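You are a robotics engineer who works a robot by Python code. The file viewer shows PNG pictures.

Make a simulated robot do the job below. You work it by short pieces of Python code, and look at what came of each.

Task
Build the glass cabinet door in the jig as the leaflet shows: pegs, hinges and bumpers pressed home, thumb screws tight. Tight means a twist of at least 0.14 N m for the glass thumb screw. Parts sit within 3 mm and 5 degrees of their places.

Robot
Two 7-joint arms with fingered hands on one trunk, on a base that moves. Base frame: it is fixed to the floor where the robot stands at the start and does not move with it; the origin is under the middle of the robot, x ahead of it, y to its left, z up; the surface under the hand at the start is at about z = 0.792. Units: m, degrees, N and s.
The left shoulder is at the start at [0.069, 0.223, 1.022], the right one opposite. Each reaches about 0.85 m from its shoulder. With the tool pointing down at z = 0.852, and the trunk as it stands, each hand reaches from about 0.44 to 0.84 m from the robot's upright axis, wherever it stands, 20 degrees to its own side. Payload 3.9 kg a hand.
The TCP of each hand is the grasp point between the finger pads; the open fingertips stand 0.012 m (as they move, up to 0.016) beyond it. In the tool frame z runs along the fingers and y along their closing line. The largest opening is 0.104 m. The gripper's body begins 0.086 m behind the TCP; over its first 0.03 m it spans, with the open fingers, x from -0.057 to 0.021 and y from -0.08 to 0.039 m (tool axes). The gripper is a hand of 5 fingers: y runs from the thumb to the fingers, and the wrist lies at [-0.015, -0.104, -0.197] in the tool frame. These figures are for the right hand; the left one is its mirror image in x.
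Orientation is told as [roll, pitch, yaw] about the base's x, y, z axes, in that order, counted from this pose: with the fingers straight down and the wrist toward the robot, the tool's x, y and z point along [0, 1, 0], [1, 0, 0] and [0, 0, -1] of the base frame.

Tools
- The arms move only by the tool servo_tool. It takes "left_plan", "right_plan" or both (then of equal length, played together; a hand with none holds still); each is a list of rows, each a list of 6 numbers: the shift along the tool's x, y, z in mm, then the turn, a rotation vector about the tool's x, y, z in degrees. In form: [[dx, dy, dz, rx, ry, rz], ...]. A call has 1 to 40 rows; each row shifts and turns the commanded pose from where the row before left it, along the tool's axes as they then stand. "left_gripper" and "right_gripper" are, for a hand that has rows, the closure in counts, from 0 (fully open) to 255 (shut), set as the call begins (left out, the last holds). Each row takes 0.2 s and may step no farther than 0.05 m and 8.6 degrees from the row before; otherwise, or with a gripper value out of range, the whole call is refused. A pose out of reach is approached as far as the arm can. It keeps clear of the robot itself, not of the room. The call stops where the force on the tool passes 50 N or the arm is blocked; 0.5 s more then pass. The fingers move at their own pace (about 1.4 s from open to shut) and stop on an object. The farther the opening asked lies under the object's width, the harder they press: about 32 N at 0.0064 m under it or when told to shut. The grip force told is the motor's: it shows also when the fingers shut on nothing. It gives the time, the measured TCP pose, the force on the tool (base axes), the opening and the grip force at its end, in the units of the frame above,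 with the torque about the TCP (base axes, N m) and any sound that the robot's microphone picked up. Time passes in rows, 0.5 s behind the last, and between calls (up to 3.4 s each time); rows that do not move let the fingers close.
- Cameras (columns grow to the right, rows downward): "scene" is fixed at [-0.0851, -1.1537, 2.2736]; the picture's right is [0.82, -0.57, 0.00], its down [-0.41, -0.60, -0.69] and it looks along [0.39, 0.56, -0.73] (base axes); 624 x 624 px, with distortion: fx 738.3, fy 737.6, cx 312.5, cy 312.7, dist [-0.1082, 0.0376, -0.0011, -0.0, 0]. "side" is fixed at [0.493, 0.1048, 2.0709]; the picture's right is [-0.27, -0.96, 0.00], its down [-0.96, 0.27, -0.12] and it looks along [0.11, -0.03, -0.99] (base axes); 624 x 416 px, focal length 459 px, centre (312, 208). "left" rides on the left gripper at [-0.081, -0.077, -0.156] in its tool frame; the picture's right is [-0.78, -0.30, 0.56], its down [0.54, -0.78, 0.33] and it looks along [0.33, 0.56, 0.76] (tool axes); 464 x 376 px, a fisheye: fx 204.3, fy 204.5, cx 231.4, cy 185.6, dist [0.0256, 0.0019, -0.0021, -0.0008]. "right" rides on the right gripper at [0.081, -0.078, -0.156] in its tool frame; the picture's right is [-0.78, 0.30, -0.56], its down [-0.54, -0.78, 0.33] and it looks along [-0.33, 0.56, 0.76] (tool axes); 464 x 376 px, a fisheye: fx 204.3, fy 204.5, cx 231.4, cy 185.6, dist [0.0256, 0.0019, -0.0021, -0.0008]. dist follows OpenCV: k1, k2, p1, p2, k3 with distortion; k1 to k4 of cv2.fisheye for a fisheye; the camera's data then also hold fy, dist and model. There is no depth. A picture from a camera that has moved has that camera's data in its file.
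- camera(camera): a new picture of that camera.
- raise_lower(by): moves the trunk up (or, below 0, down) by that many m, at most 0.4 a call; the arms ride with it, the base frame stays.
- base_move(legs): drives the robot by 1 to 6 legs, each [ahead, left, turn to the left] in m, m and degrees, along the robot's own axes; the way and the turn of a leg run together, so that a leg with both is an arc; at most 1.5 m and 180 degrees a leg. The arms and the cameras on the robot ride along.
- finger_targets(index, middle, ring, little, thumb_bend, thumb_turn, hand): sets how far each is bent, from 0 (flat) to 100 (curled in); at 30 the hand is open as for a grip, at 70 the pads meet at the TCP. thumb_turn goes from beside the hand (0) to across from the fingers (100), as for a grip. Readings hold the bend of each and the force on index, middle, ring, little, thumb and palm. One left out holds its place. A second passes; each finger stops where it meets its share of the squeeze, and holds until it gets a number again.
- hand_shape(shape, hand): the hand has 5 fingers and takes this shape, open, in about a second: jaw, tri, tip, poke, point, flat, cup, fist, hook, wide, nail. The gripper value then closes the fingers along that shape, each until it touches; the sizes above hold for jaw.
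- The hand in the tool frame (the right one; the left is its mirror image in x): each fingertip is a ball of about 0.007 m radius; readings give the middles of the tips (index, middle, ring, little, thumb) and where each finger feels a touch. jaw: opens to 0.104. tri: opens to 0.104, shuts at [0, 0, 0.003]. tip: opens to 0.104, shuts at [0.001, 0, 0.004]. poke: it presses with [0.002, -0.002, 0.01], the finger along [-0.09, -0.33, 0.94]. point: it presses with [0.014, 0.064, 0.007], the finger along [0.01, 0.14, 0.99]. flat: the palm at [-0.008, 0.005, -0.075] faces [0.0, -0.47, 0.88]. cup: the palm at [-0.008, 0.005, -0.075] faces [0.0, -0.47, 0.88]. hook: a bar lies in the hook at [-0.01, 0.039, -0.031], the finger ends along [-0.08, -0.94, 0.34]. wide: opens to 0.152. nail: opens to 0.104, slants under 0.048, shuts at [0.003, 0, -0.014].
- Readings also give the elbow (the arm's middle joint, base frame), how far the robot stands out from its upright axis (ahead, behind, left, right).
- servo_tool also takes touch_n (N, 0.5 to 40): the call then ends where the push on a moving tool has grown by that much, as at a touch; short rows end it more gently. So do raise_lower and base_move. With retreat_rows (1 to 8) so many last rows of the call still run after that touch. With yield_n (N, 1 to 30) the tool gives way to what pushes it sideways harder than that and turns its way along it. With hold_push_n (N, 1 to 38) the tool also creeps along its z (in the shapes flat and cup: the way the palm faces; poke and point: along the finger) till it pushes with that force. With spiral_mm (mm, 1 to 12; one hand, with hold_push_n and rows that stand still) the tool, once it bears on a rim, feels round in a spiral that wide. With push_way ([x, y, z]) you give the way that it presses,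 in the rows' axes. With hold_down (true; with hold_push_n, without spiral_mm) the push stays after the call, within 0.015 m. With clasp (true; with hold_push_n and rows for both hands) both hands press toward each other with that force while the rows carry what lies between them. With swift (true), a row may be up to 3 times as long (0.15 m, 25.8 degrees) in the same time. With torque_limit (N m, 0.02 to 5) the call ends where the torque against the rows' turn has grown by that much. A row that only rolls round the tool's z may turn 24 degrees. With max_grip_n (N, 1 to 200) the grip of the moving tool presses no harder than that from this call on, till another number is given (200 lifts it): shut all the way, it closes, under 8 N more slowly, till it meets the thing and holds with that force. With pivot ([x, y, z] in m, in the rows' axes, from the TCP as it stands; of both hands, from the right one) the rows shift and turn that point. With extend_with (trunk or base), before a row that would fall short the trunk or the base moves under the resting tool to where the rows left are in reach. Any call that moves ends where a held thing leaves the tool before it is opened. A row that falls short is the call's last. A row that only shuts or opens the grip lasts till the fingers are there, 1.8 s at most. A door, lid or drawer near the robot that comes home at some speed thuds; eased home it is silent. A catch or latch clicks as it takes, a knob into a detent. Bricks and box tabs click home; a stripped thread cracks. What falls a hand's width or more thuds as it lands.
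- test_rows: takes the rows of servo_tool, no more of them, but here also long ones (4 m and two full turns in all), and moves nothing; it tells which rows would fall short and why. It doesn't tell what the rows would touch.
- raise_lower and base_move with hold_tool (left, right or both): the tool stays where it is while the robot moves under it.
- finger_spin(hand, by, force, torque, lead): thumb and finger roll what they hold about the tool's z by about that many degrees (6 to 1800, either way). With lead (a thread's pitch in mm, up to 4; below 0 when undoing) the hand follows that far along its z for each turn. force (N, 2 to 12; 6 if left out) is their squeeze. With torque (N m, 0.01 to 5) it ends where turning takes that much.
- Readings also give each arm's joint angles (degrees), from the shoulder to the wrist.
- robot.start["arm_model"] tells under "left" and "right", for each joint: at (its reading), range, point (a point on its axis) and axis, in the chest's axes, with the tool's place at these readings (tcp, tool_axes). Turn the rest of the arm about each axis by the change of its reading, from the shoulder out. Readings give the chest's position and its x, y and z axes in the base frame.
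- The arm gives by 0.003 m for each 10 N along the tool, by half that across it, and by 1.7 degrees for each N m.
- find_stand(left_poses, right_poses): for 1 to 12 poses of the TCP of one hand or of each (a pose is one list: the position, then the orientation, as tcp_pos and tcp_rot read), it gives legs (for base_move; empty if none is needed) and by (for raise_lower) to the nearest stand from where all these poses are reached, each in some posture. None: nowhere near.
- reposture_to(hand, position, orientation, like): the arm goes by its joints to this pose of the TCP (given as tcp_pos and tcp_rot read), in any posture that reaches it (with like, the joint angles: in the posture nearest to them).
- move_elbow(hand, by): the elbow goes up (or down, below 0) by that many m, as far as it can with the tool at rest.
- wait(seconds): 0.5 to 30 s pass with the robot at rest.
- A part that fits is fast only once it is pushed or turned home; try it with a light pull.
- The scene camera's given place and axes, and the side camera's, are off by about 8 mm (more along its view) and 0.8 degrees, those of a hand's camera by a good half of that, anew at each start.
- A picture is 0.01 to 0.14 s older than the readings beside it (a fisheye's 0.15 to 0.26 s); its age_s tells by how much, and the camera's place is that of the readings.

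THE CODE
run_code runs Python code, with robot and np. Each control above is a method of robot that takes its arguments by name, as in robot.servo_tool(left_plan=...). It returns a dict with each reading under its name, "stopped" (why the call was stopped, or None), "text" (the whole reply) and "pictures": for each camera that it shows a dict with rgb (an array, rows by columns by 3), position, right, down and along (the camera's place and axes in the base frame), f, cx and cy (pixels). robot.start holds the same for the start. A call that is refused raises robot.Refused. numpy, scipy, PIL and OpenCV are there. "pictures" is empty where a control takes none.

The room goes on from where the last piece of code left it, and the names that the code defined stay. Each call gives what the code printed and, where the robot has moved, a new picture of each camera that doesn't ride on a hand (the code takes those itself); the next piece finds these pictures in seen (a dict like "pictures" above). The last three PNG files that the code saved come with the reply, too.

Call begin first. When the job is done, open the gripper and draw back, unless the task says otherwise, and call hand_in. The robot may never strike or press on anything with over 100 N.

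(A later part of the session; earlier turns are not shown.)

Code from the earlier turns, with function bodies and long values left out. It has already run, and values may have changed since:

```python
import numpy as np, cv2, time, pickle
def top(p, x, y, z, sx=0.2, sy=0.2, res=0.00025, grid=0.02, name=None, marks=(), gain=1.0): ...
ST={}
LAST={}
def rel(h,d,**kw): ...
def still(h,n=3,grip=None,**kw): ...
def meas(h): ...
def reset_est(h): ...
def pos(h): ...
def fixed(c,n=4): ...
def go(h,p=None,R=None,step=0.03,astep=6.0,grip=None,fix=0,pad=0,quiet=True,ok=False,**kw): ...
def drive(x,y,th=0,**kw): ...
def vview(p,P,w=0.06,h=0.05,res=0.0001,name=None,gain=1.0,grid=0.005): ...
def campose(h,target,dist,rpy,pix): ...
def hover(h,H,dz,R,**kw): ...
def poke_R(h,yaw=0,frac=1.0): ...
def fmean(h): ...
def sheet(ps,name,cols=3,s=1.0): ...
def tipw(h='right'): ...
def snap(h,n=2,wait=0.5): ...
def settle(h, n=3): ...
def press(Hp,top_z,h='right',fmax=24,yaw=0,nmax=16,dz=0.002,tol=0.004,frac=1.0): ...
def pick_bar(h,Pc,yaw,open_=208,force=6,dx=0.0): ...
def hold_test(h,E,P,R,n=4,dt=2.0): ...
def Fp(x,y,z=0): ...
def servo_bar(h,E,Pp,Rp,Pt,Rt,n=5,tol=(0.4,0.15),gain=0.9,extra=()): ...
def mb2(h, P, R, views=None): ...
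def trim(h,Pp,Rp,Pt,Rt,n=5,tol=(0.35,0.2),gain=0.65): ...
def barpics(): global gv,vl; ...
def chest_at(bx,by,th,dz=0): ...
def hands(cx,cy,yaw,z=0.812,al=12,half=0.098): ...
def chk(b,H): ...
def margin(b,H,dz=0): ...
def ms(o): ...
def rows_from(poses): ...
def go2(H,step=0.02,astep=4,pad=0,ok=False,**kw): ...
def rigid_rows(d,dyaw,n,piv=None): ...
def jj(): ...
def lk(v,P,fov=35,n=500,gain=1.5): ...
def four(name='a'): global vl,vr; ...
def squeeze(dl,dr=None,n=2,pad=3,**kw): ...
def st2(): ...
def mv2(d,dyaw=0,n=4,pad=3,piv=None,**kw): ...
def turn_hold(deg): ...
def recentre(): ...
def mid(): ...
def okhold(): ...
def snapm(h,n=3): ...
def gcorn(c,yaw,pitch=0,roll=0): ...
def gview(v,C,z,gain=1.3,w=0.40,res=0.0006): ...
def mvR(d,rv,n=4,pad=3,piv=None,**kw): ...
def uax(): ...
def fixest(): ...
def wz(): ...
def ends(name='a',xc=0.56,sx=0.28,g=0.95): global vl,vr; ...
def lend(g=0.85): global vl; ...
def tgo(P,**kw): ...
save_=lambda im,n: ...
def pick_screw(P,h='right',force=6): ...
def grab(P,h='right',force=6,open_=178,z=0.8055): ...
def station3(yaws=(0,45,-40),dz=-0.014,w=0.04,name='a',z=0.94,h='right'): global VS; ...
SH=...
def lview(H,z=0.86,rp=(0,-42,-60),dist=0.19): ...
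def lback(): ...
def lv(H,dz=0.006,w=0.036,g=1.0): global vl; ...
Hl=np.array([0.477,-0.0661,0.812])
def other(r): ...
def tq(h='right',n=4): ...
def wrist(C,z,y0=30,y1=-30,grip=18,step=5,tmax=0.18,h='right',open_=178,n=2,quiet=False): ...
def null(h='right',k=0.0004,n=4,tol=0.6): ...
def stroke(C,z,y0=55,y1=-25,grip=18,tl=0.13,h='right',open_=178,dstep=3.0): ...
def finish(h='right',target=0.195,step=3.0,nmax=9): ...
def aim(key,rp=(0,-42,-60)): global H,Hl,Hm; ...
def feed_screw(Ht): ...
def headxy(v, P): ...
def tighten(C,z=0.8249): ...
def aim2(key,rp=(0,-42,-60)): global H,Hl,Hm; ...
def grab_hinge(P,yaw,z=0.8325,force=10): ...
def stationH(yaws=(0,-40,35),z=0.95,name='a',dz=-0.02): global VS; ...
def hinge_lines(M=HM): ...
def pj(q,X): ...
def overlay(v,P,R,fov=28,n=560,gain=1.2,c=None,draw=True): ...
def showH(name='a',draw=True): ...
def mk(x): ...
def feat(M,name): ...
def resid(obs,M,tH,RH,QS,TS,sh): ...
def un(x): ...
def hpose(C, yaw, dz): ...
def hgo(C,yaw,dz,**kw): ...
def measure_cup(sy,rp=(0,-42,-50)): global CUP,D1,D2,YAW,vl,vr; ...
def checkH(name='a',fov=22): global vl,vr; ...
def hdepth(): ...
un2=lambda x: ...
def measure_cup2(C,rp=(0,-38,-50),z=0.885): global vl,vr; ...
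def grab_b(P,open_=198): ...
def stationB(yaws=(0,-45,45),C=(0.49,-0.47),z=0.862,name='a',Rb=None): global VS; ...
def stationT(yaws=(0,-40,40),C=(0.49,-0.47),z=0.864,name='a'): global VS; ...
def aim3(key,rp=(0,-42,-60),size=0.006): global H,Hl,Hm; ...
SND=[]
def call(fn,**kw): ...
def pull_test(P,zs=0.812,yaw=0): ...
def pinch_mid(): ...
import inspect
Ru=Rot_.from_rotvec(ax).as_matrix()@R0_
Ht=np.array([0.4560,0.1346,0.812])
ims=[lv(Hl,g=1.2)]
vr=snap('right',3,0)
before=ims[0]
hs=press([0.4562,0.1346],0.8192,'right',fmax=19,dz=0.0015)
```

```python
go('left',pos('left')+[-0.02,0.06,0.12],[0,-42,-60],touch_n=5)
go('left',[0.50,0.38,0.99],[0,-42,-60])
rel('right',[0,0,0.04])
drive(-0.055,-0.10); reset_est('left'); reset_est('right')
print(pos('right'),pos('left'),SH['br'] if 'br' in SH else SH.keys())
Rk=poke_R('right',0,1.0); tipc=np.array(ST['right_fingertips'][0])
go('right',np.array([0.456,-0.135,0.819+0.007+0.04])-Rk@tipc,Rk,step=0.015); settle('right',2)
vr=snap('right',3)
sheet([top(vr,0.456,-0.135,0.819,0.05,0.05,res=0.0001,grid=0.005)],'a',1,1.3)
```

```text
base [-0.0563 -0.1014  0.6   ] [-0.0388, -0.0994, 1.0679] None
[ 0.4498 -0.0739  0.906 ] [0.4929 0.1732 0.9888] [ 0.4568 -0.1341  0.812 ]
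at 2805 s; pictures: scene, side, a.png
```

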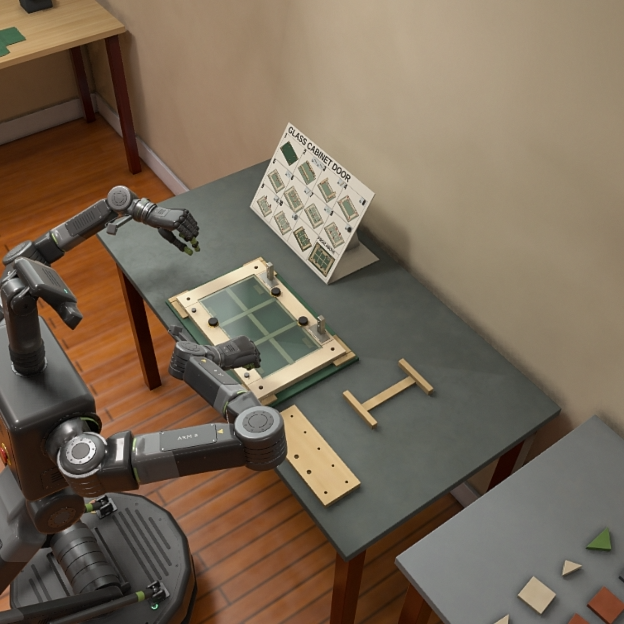

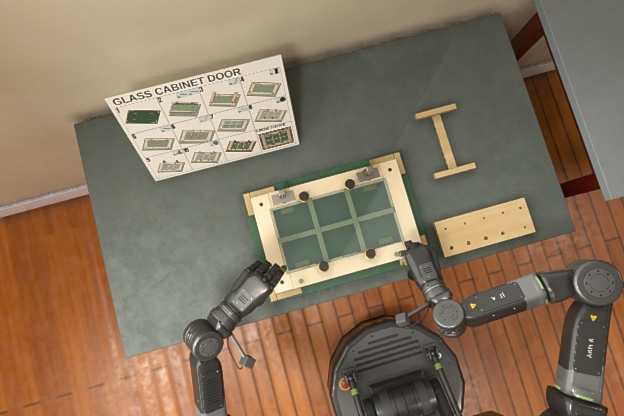

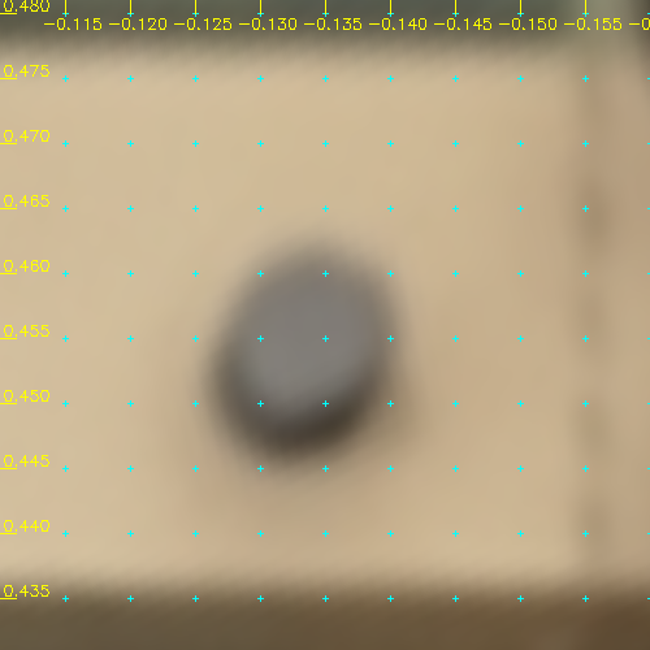

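```python
hs=press([0.4553,-0.1346],0.8192,'right',fmax=15,dz=0.002)
print(hs,SND)
vr=snap('right',3)
sheet([top(vr,0.456,-0.135,0.819,0.05,0.05,res=0.0001,grid=0.005)],'a',1,1.3)
```

```text
tip over [ 0.4562 -0.1342  0.8328] [ 0.003  -0.0001  0.0038]
first touch, top z 0.8205 [-0.8  0.7  0.7] True
[(5.3, 0.8274), (6.9, 0.8245), (7.4, 0.8254), (11.8, 0.825), (14.0, 0.8242), (17.5, 0.824)] [ 0.459  -0.1339  0.824 ] [[0.0015, -0.0011, 0.0072], None, None, None, None]
[] [(2775.2, 'snap')]
at 2823 s; pictures: scene, side, a.png
```

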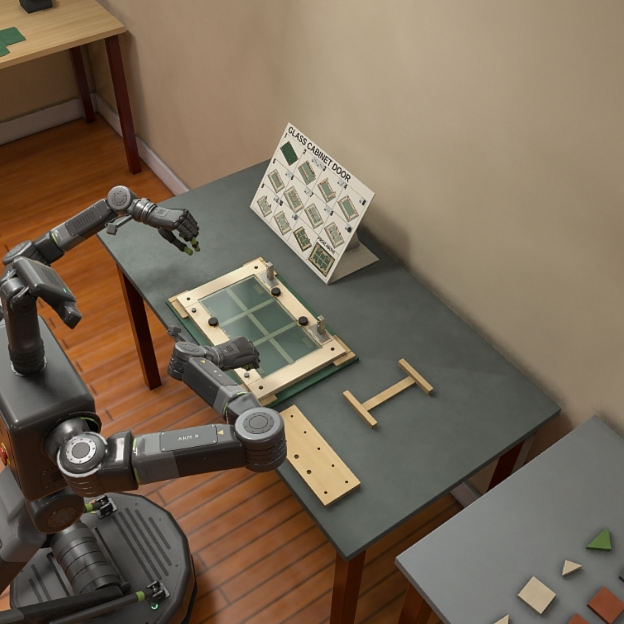

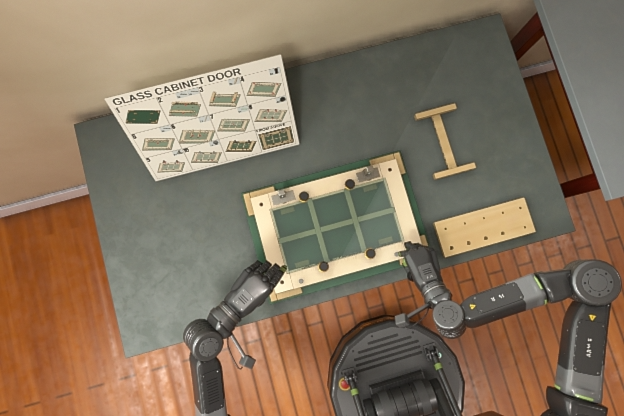

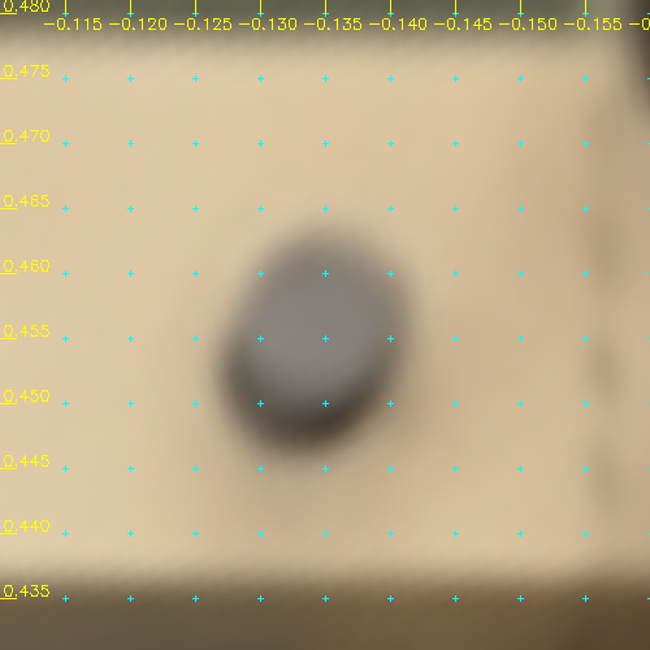

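```python
go('right',[0.46,-0.36,0.98],[0,-10,0],step=0.025)
call('hand_shape',shape='jaw',hand='right')
drive(0.0,0.03); reset_est('left'); reset_est('right'); print(pos('left'),pos('right'))
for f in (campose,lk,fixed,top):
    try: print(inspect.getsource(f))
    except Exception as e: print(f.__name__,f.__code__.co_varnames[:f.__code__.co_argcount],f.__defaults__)
import os; print([f for f in os.listdir('.') if f.endswith('.png')])
```

```text
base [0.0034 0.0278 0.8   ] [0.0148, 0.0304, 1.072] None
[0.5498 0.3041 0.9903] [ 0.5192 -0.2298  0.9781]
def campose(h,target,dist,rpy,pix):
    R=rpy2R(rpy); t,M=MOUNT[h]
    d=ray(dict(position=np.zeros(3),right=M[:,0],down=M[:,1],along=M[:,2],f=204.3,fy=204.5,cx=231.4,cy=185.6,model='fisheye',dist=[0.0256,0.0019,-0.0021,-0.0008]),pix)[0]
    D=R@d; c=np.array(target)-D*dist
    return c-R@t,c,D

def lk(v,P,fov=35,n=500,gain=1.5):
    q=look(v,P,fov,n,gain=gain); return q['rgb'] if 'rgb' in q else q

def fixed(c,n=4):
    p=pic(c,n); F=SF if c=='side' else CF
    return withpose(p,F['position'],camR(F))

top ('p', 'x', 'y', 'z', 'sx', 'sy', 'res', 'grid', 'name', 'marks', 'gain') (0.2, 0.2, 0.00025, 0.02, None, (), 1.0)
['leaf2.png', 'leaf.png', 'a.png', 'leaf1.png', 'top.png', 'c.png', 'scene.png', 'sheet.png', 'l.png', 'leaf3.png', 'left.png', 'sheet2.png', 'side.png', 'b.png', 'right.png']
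at 2829 s; pictures: scene, side
```

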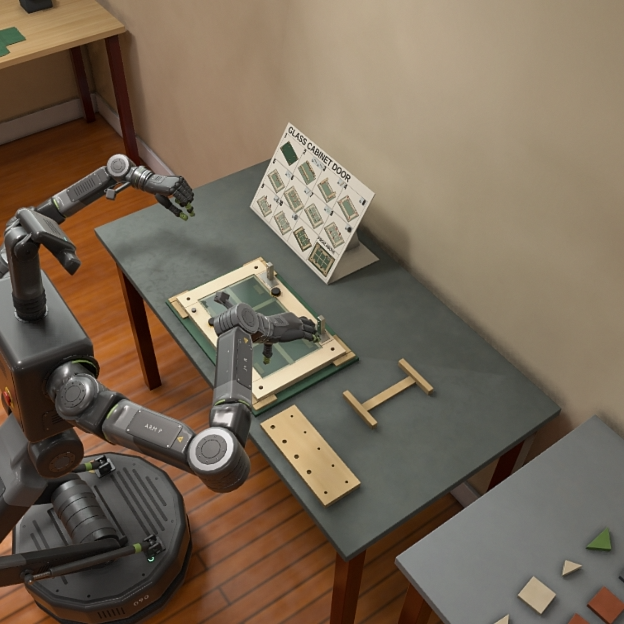

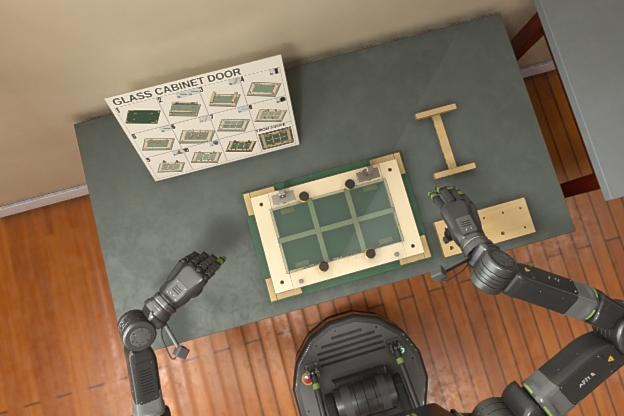

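View leaf3.png

```text
The path leaf3.png is not an absolute path, it should start with `/`. Maybe you meant /leaf3.png?
```

```python
from PIL import Image
import os
print(os.getcwd())
for n in ('leaf','leaf1','leaf2','leaf3'): print(n,Image.open(n+'.png').size)
sd=fixed('side',6)
sheet([top(sd,0.5765,0.001,0.812,0.36,0.48,res=0.0005,grid=0.1)],'a',1,1.2)
Image.open('leaf.png').save('b.png'); Image.open('leaf2.png').save('c.png')
```

```text
/workdir/runs/start0
leaf (1400, 1100)
leaf1 (1500, 900)
leaf2 (1500, 900)
leaf3 (1500, 1100)
at 2829 s; pictures: a.png, b.png, c.png
```

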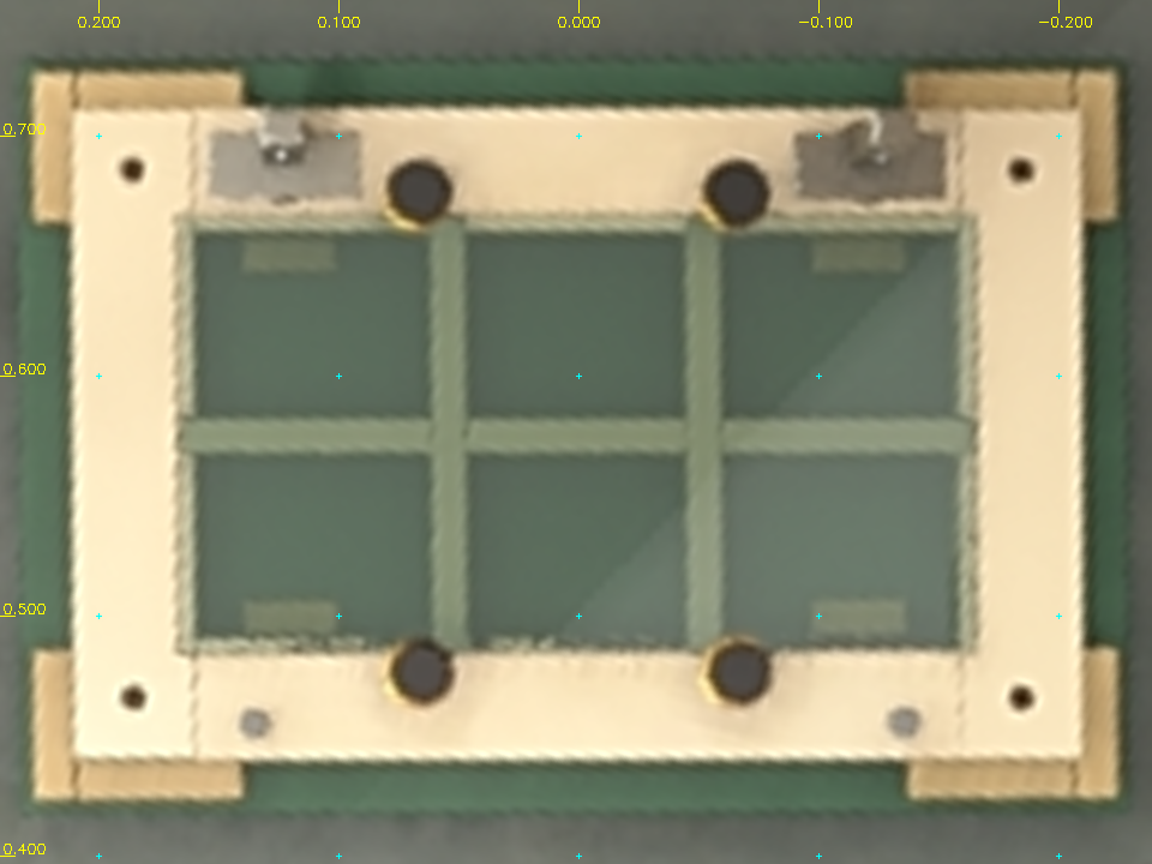

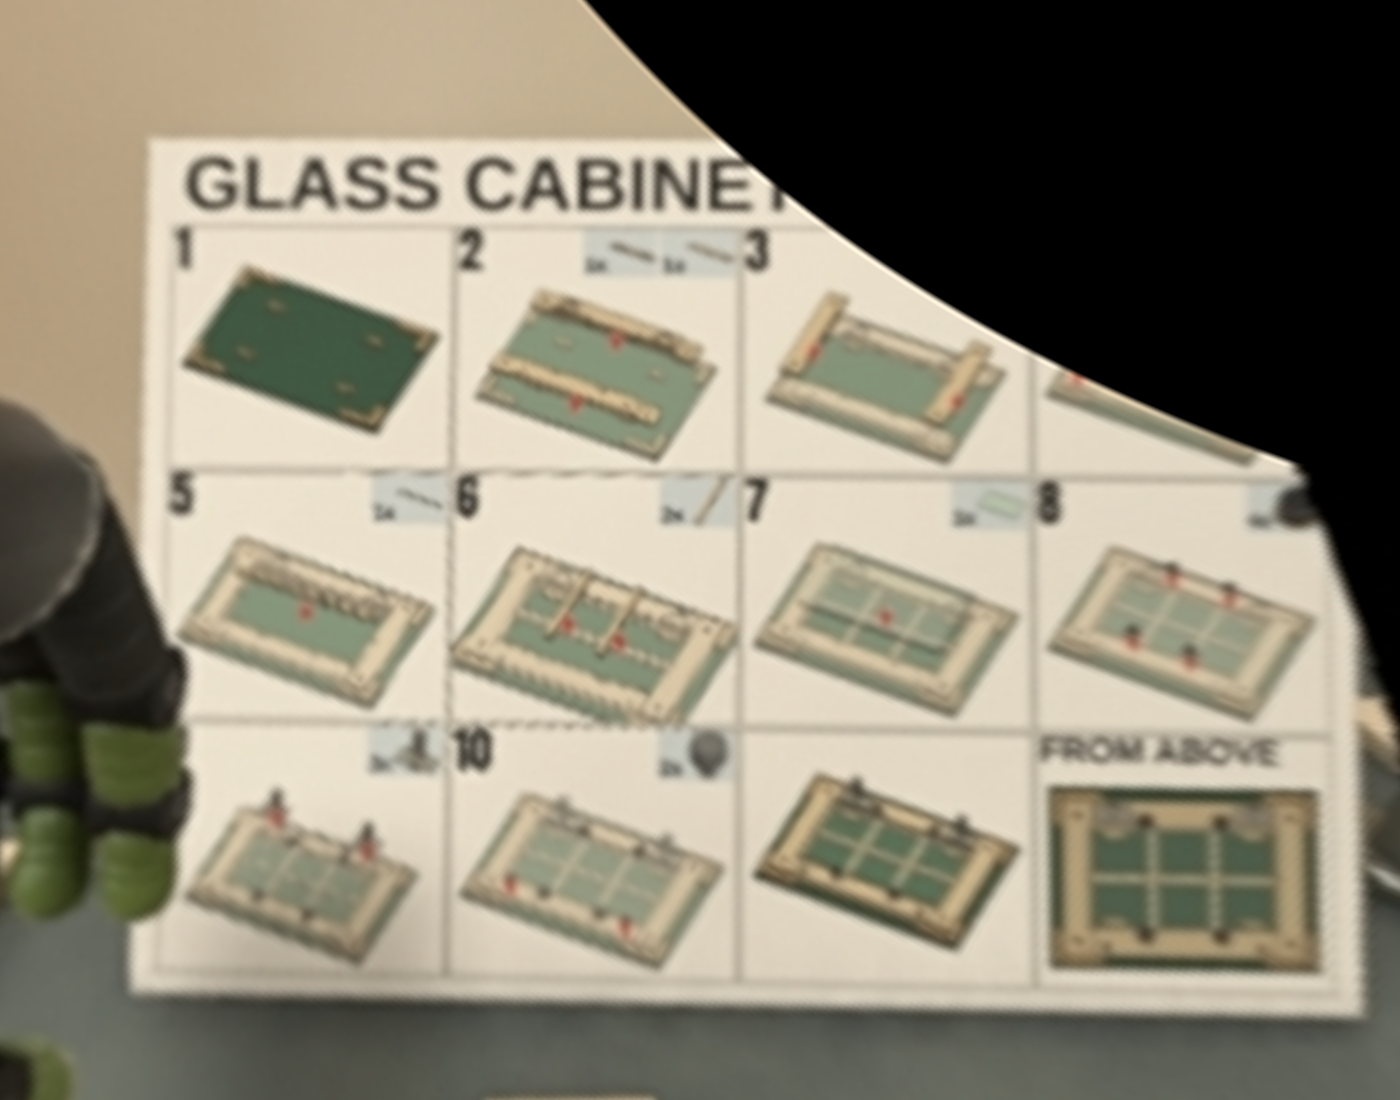

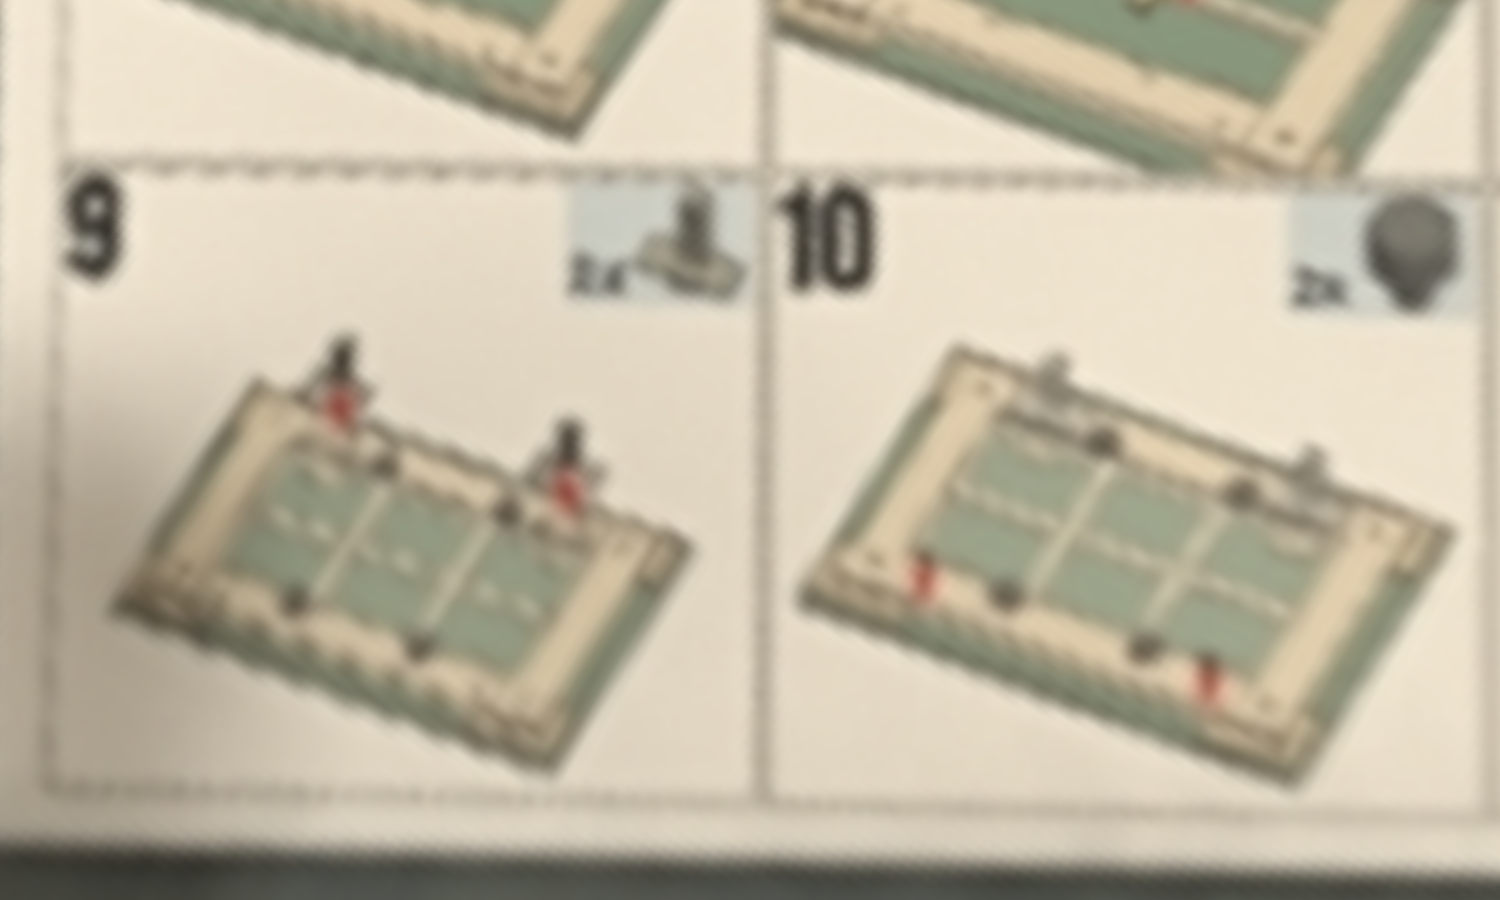

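View /workdir/runs/start0/leaf3.png

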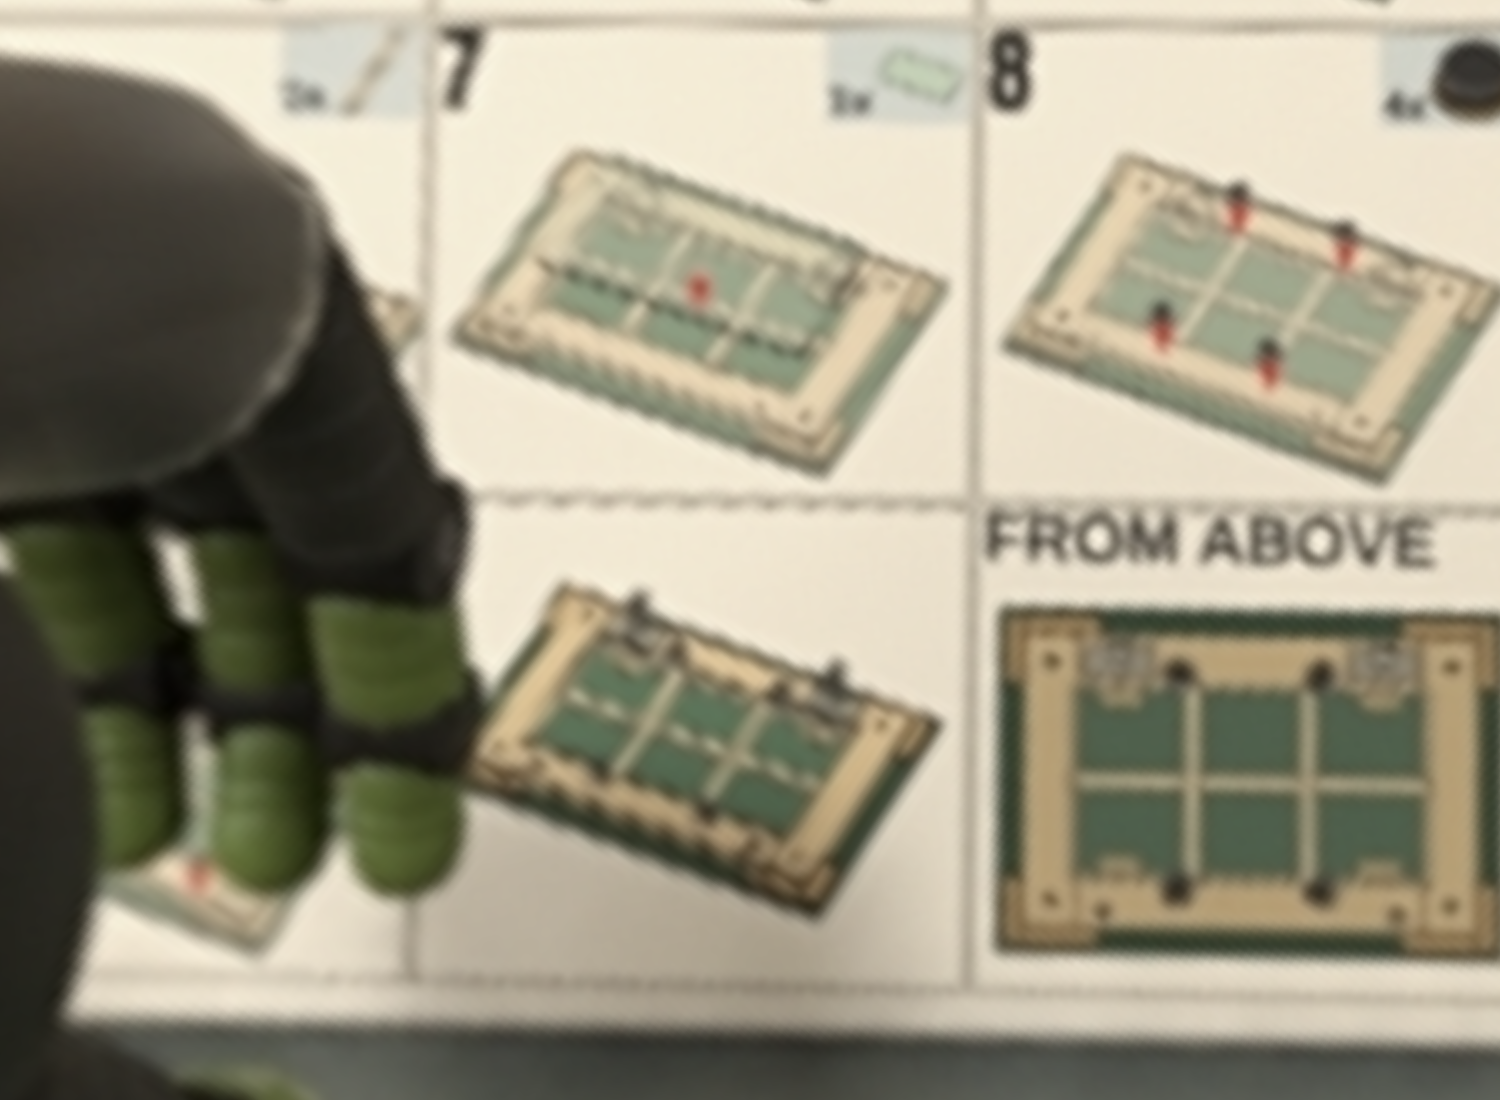

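```python
go('right',[0.56,-0.22,0.92],[0,-25,10],step=0.02,touch_n=4,grip=120)
go('left',[0.56,0.22,0.92],[0,-25,-10],step=0.02,touch_n=4)
vl=snap('left',4); vr=snap('right',4)
print(vl['position'],vr['position'])
L=[lk(vl,np.array(P),fov,380,1.0) for P,fov in (((0.466,0.186,0.812),22),((0.686,0.186,0.812),16),((0.692,0.122,0.83),24),((0.466,0.10,0.815),40))]
Rr=[lk(vr,np.array(P),fov,380,1.0) for P,fov in (((0.466,-0.184,0.812),22),((0.686,-0.184,0.812),16),((0.692,-0.122,0.83),24),((0.466,-0.10,0.815),40))]
sheet(L+Rr,'a',4,1.0)
sheet([lk(vl,np.array([0.58,0.05,0.812]),75,700,1.0),lk(vr,np.array([0.58,-0.05,0.812]),75,700,1.0)],'b',2,1.0)
```

```text
[0.4194 0.1645 1.0242] [ 0.4095 -0.1695  1.0247]
at 2839 s; pictures: scene, side, a.png, b.png
```

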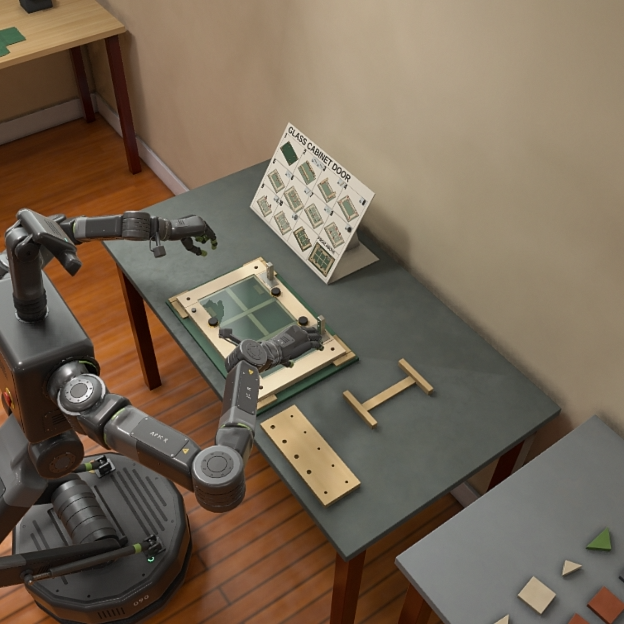

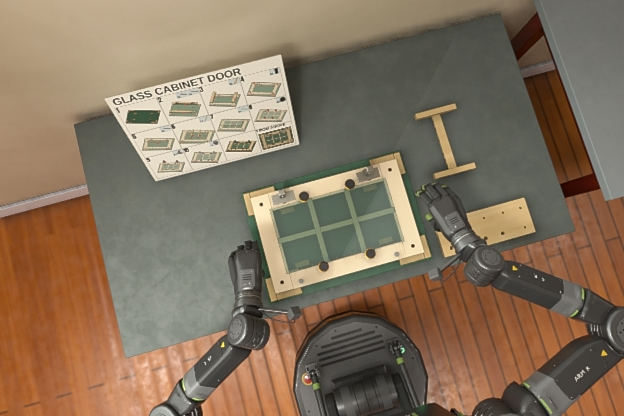

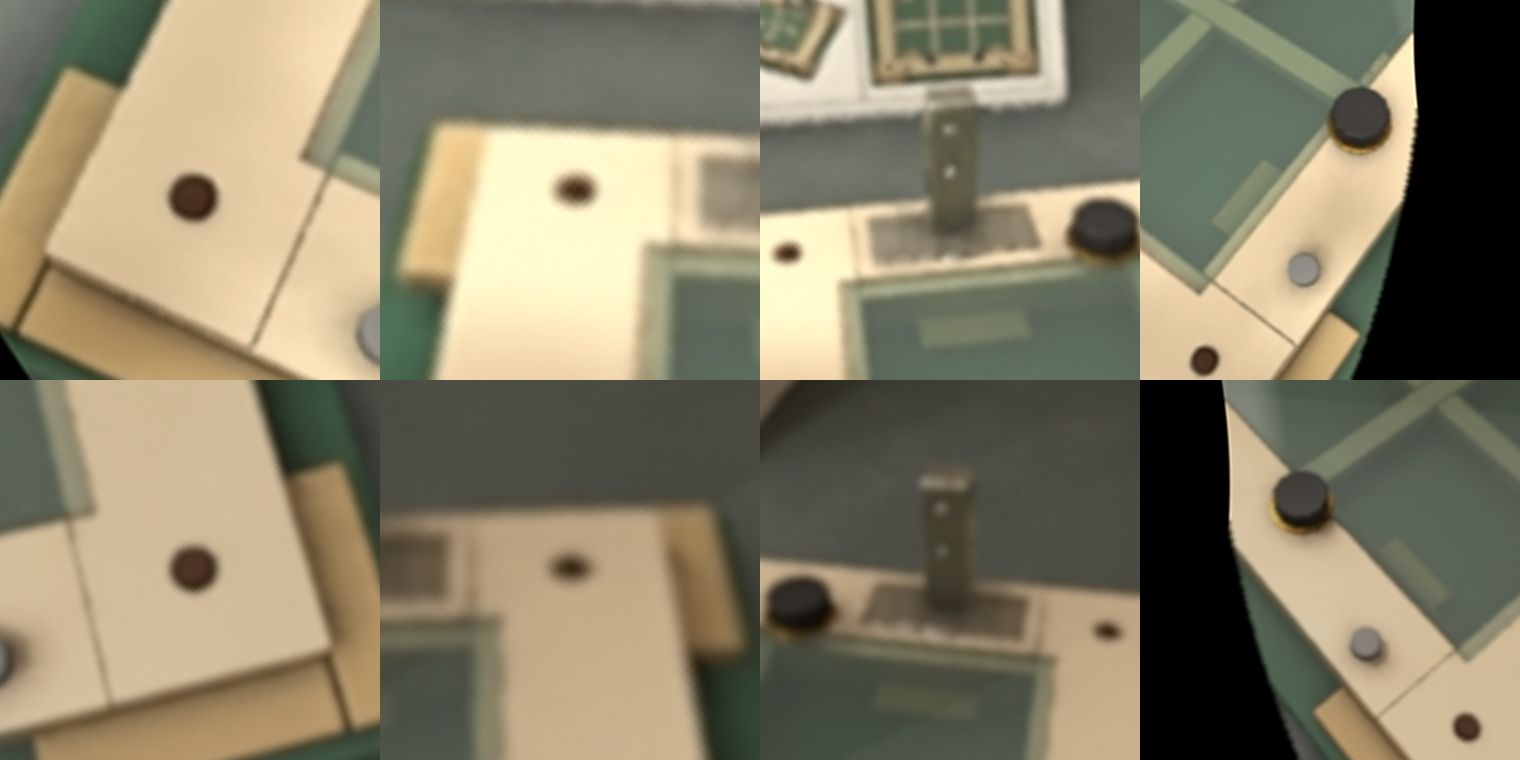

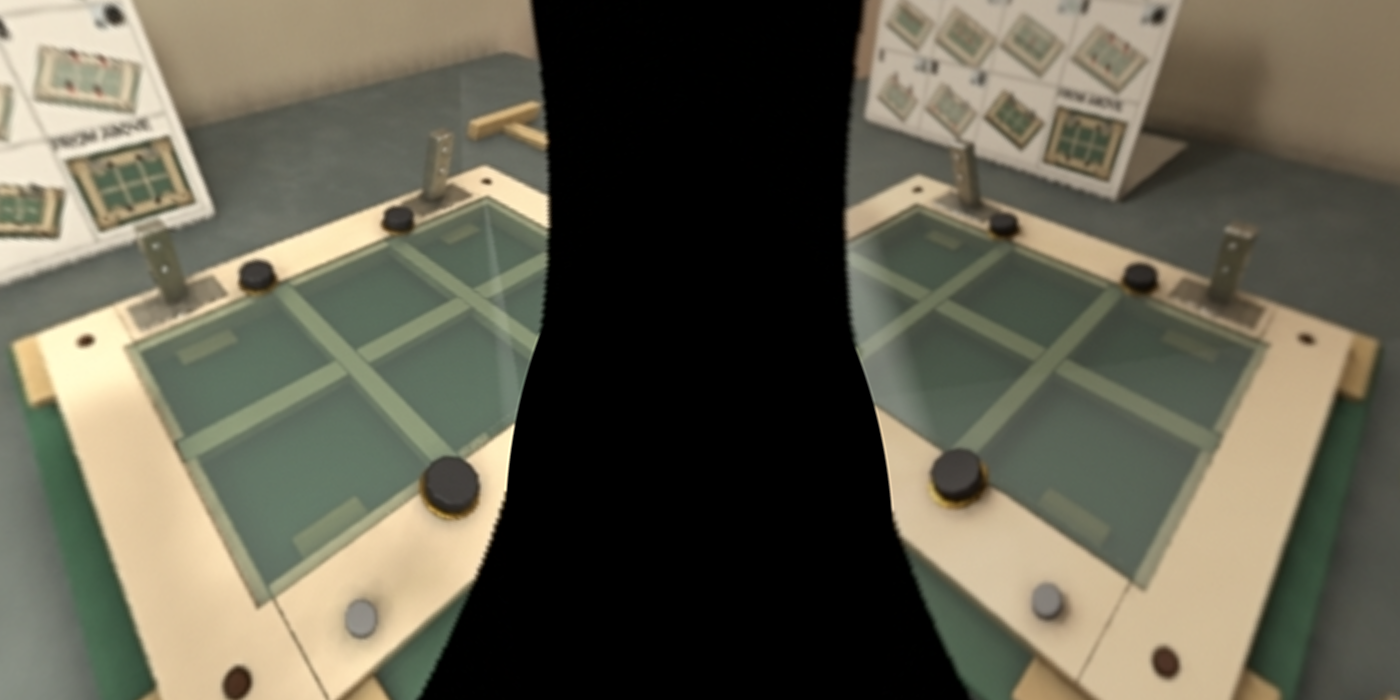

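```python
go('left',[0.50,0.30,1.02],[0,-15,0],step=0.025)
go('right',[0.50,-0.27,1.02],[0,-15,0],step=0.025,grip=0)
call('hand_shape',shape='jaw',hand='left'); still('left',6,grip=0); still('right',3,grip=0)
drive(-0.15,0.028,0.8); reset_est('left'); reset_est('right')
print(pos('left'),pos('right'),ST['left_width'],ST['right_width'],SND)
call('wait',seconds=2)
sd=fixed('side',6); sheet([top(sd,0.5765,0.001,0.812,0.36,0.48,res=0.0005,grid=0.1)],'a',1,1.0)
```

```text
base [-0.155  0.028  0.8  ] [-0.1424, 0.03, 1.0777] None
[0.3455 0.2988 1.0199] [ 0.3438 -0.2671  1.0207] 0.0966 0.1042 [(2775.2, 'snap')]
at 2850 s; pictures: scene, side, a.png
```

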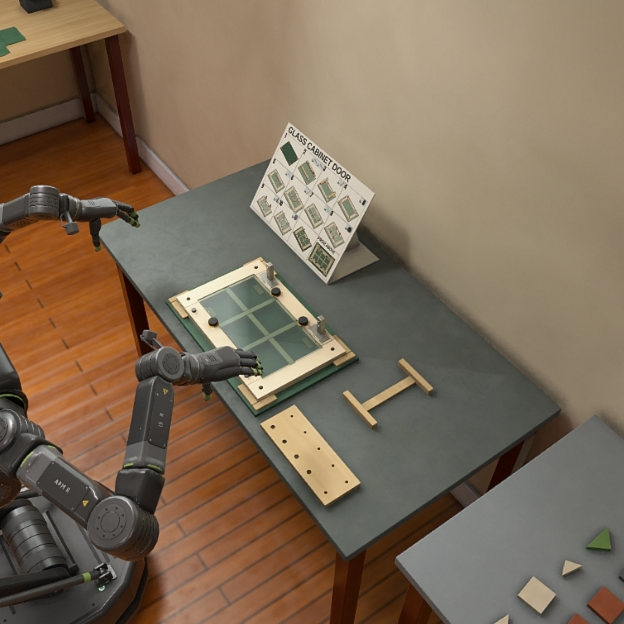

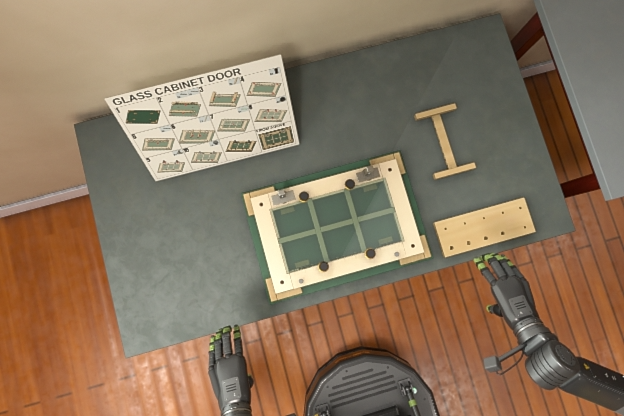

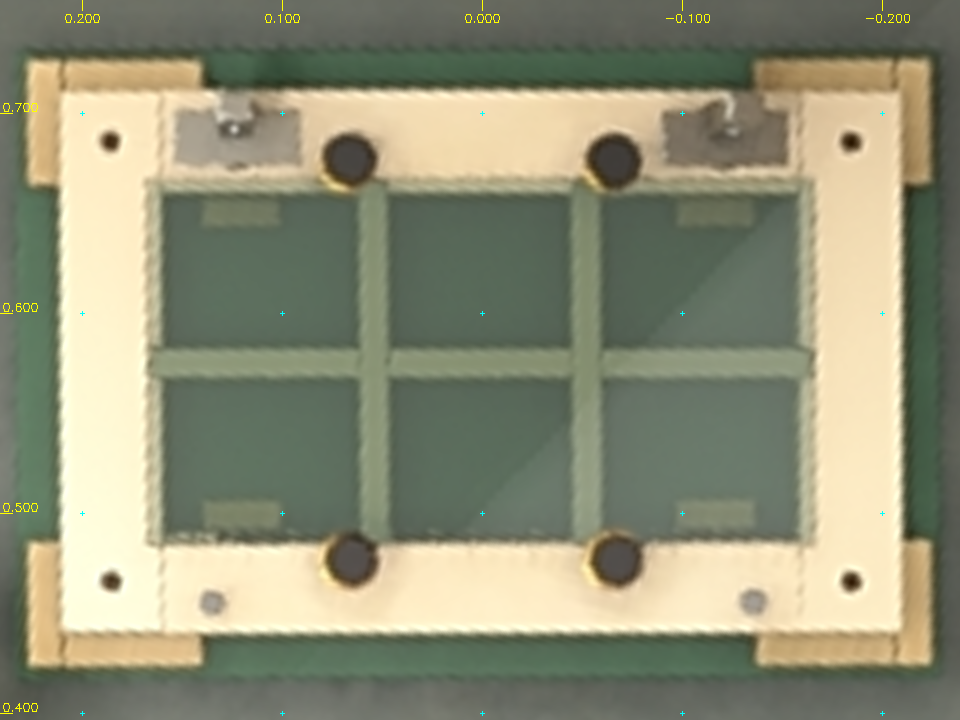

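Request:
hand_in()

```text
Handed in.
```

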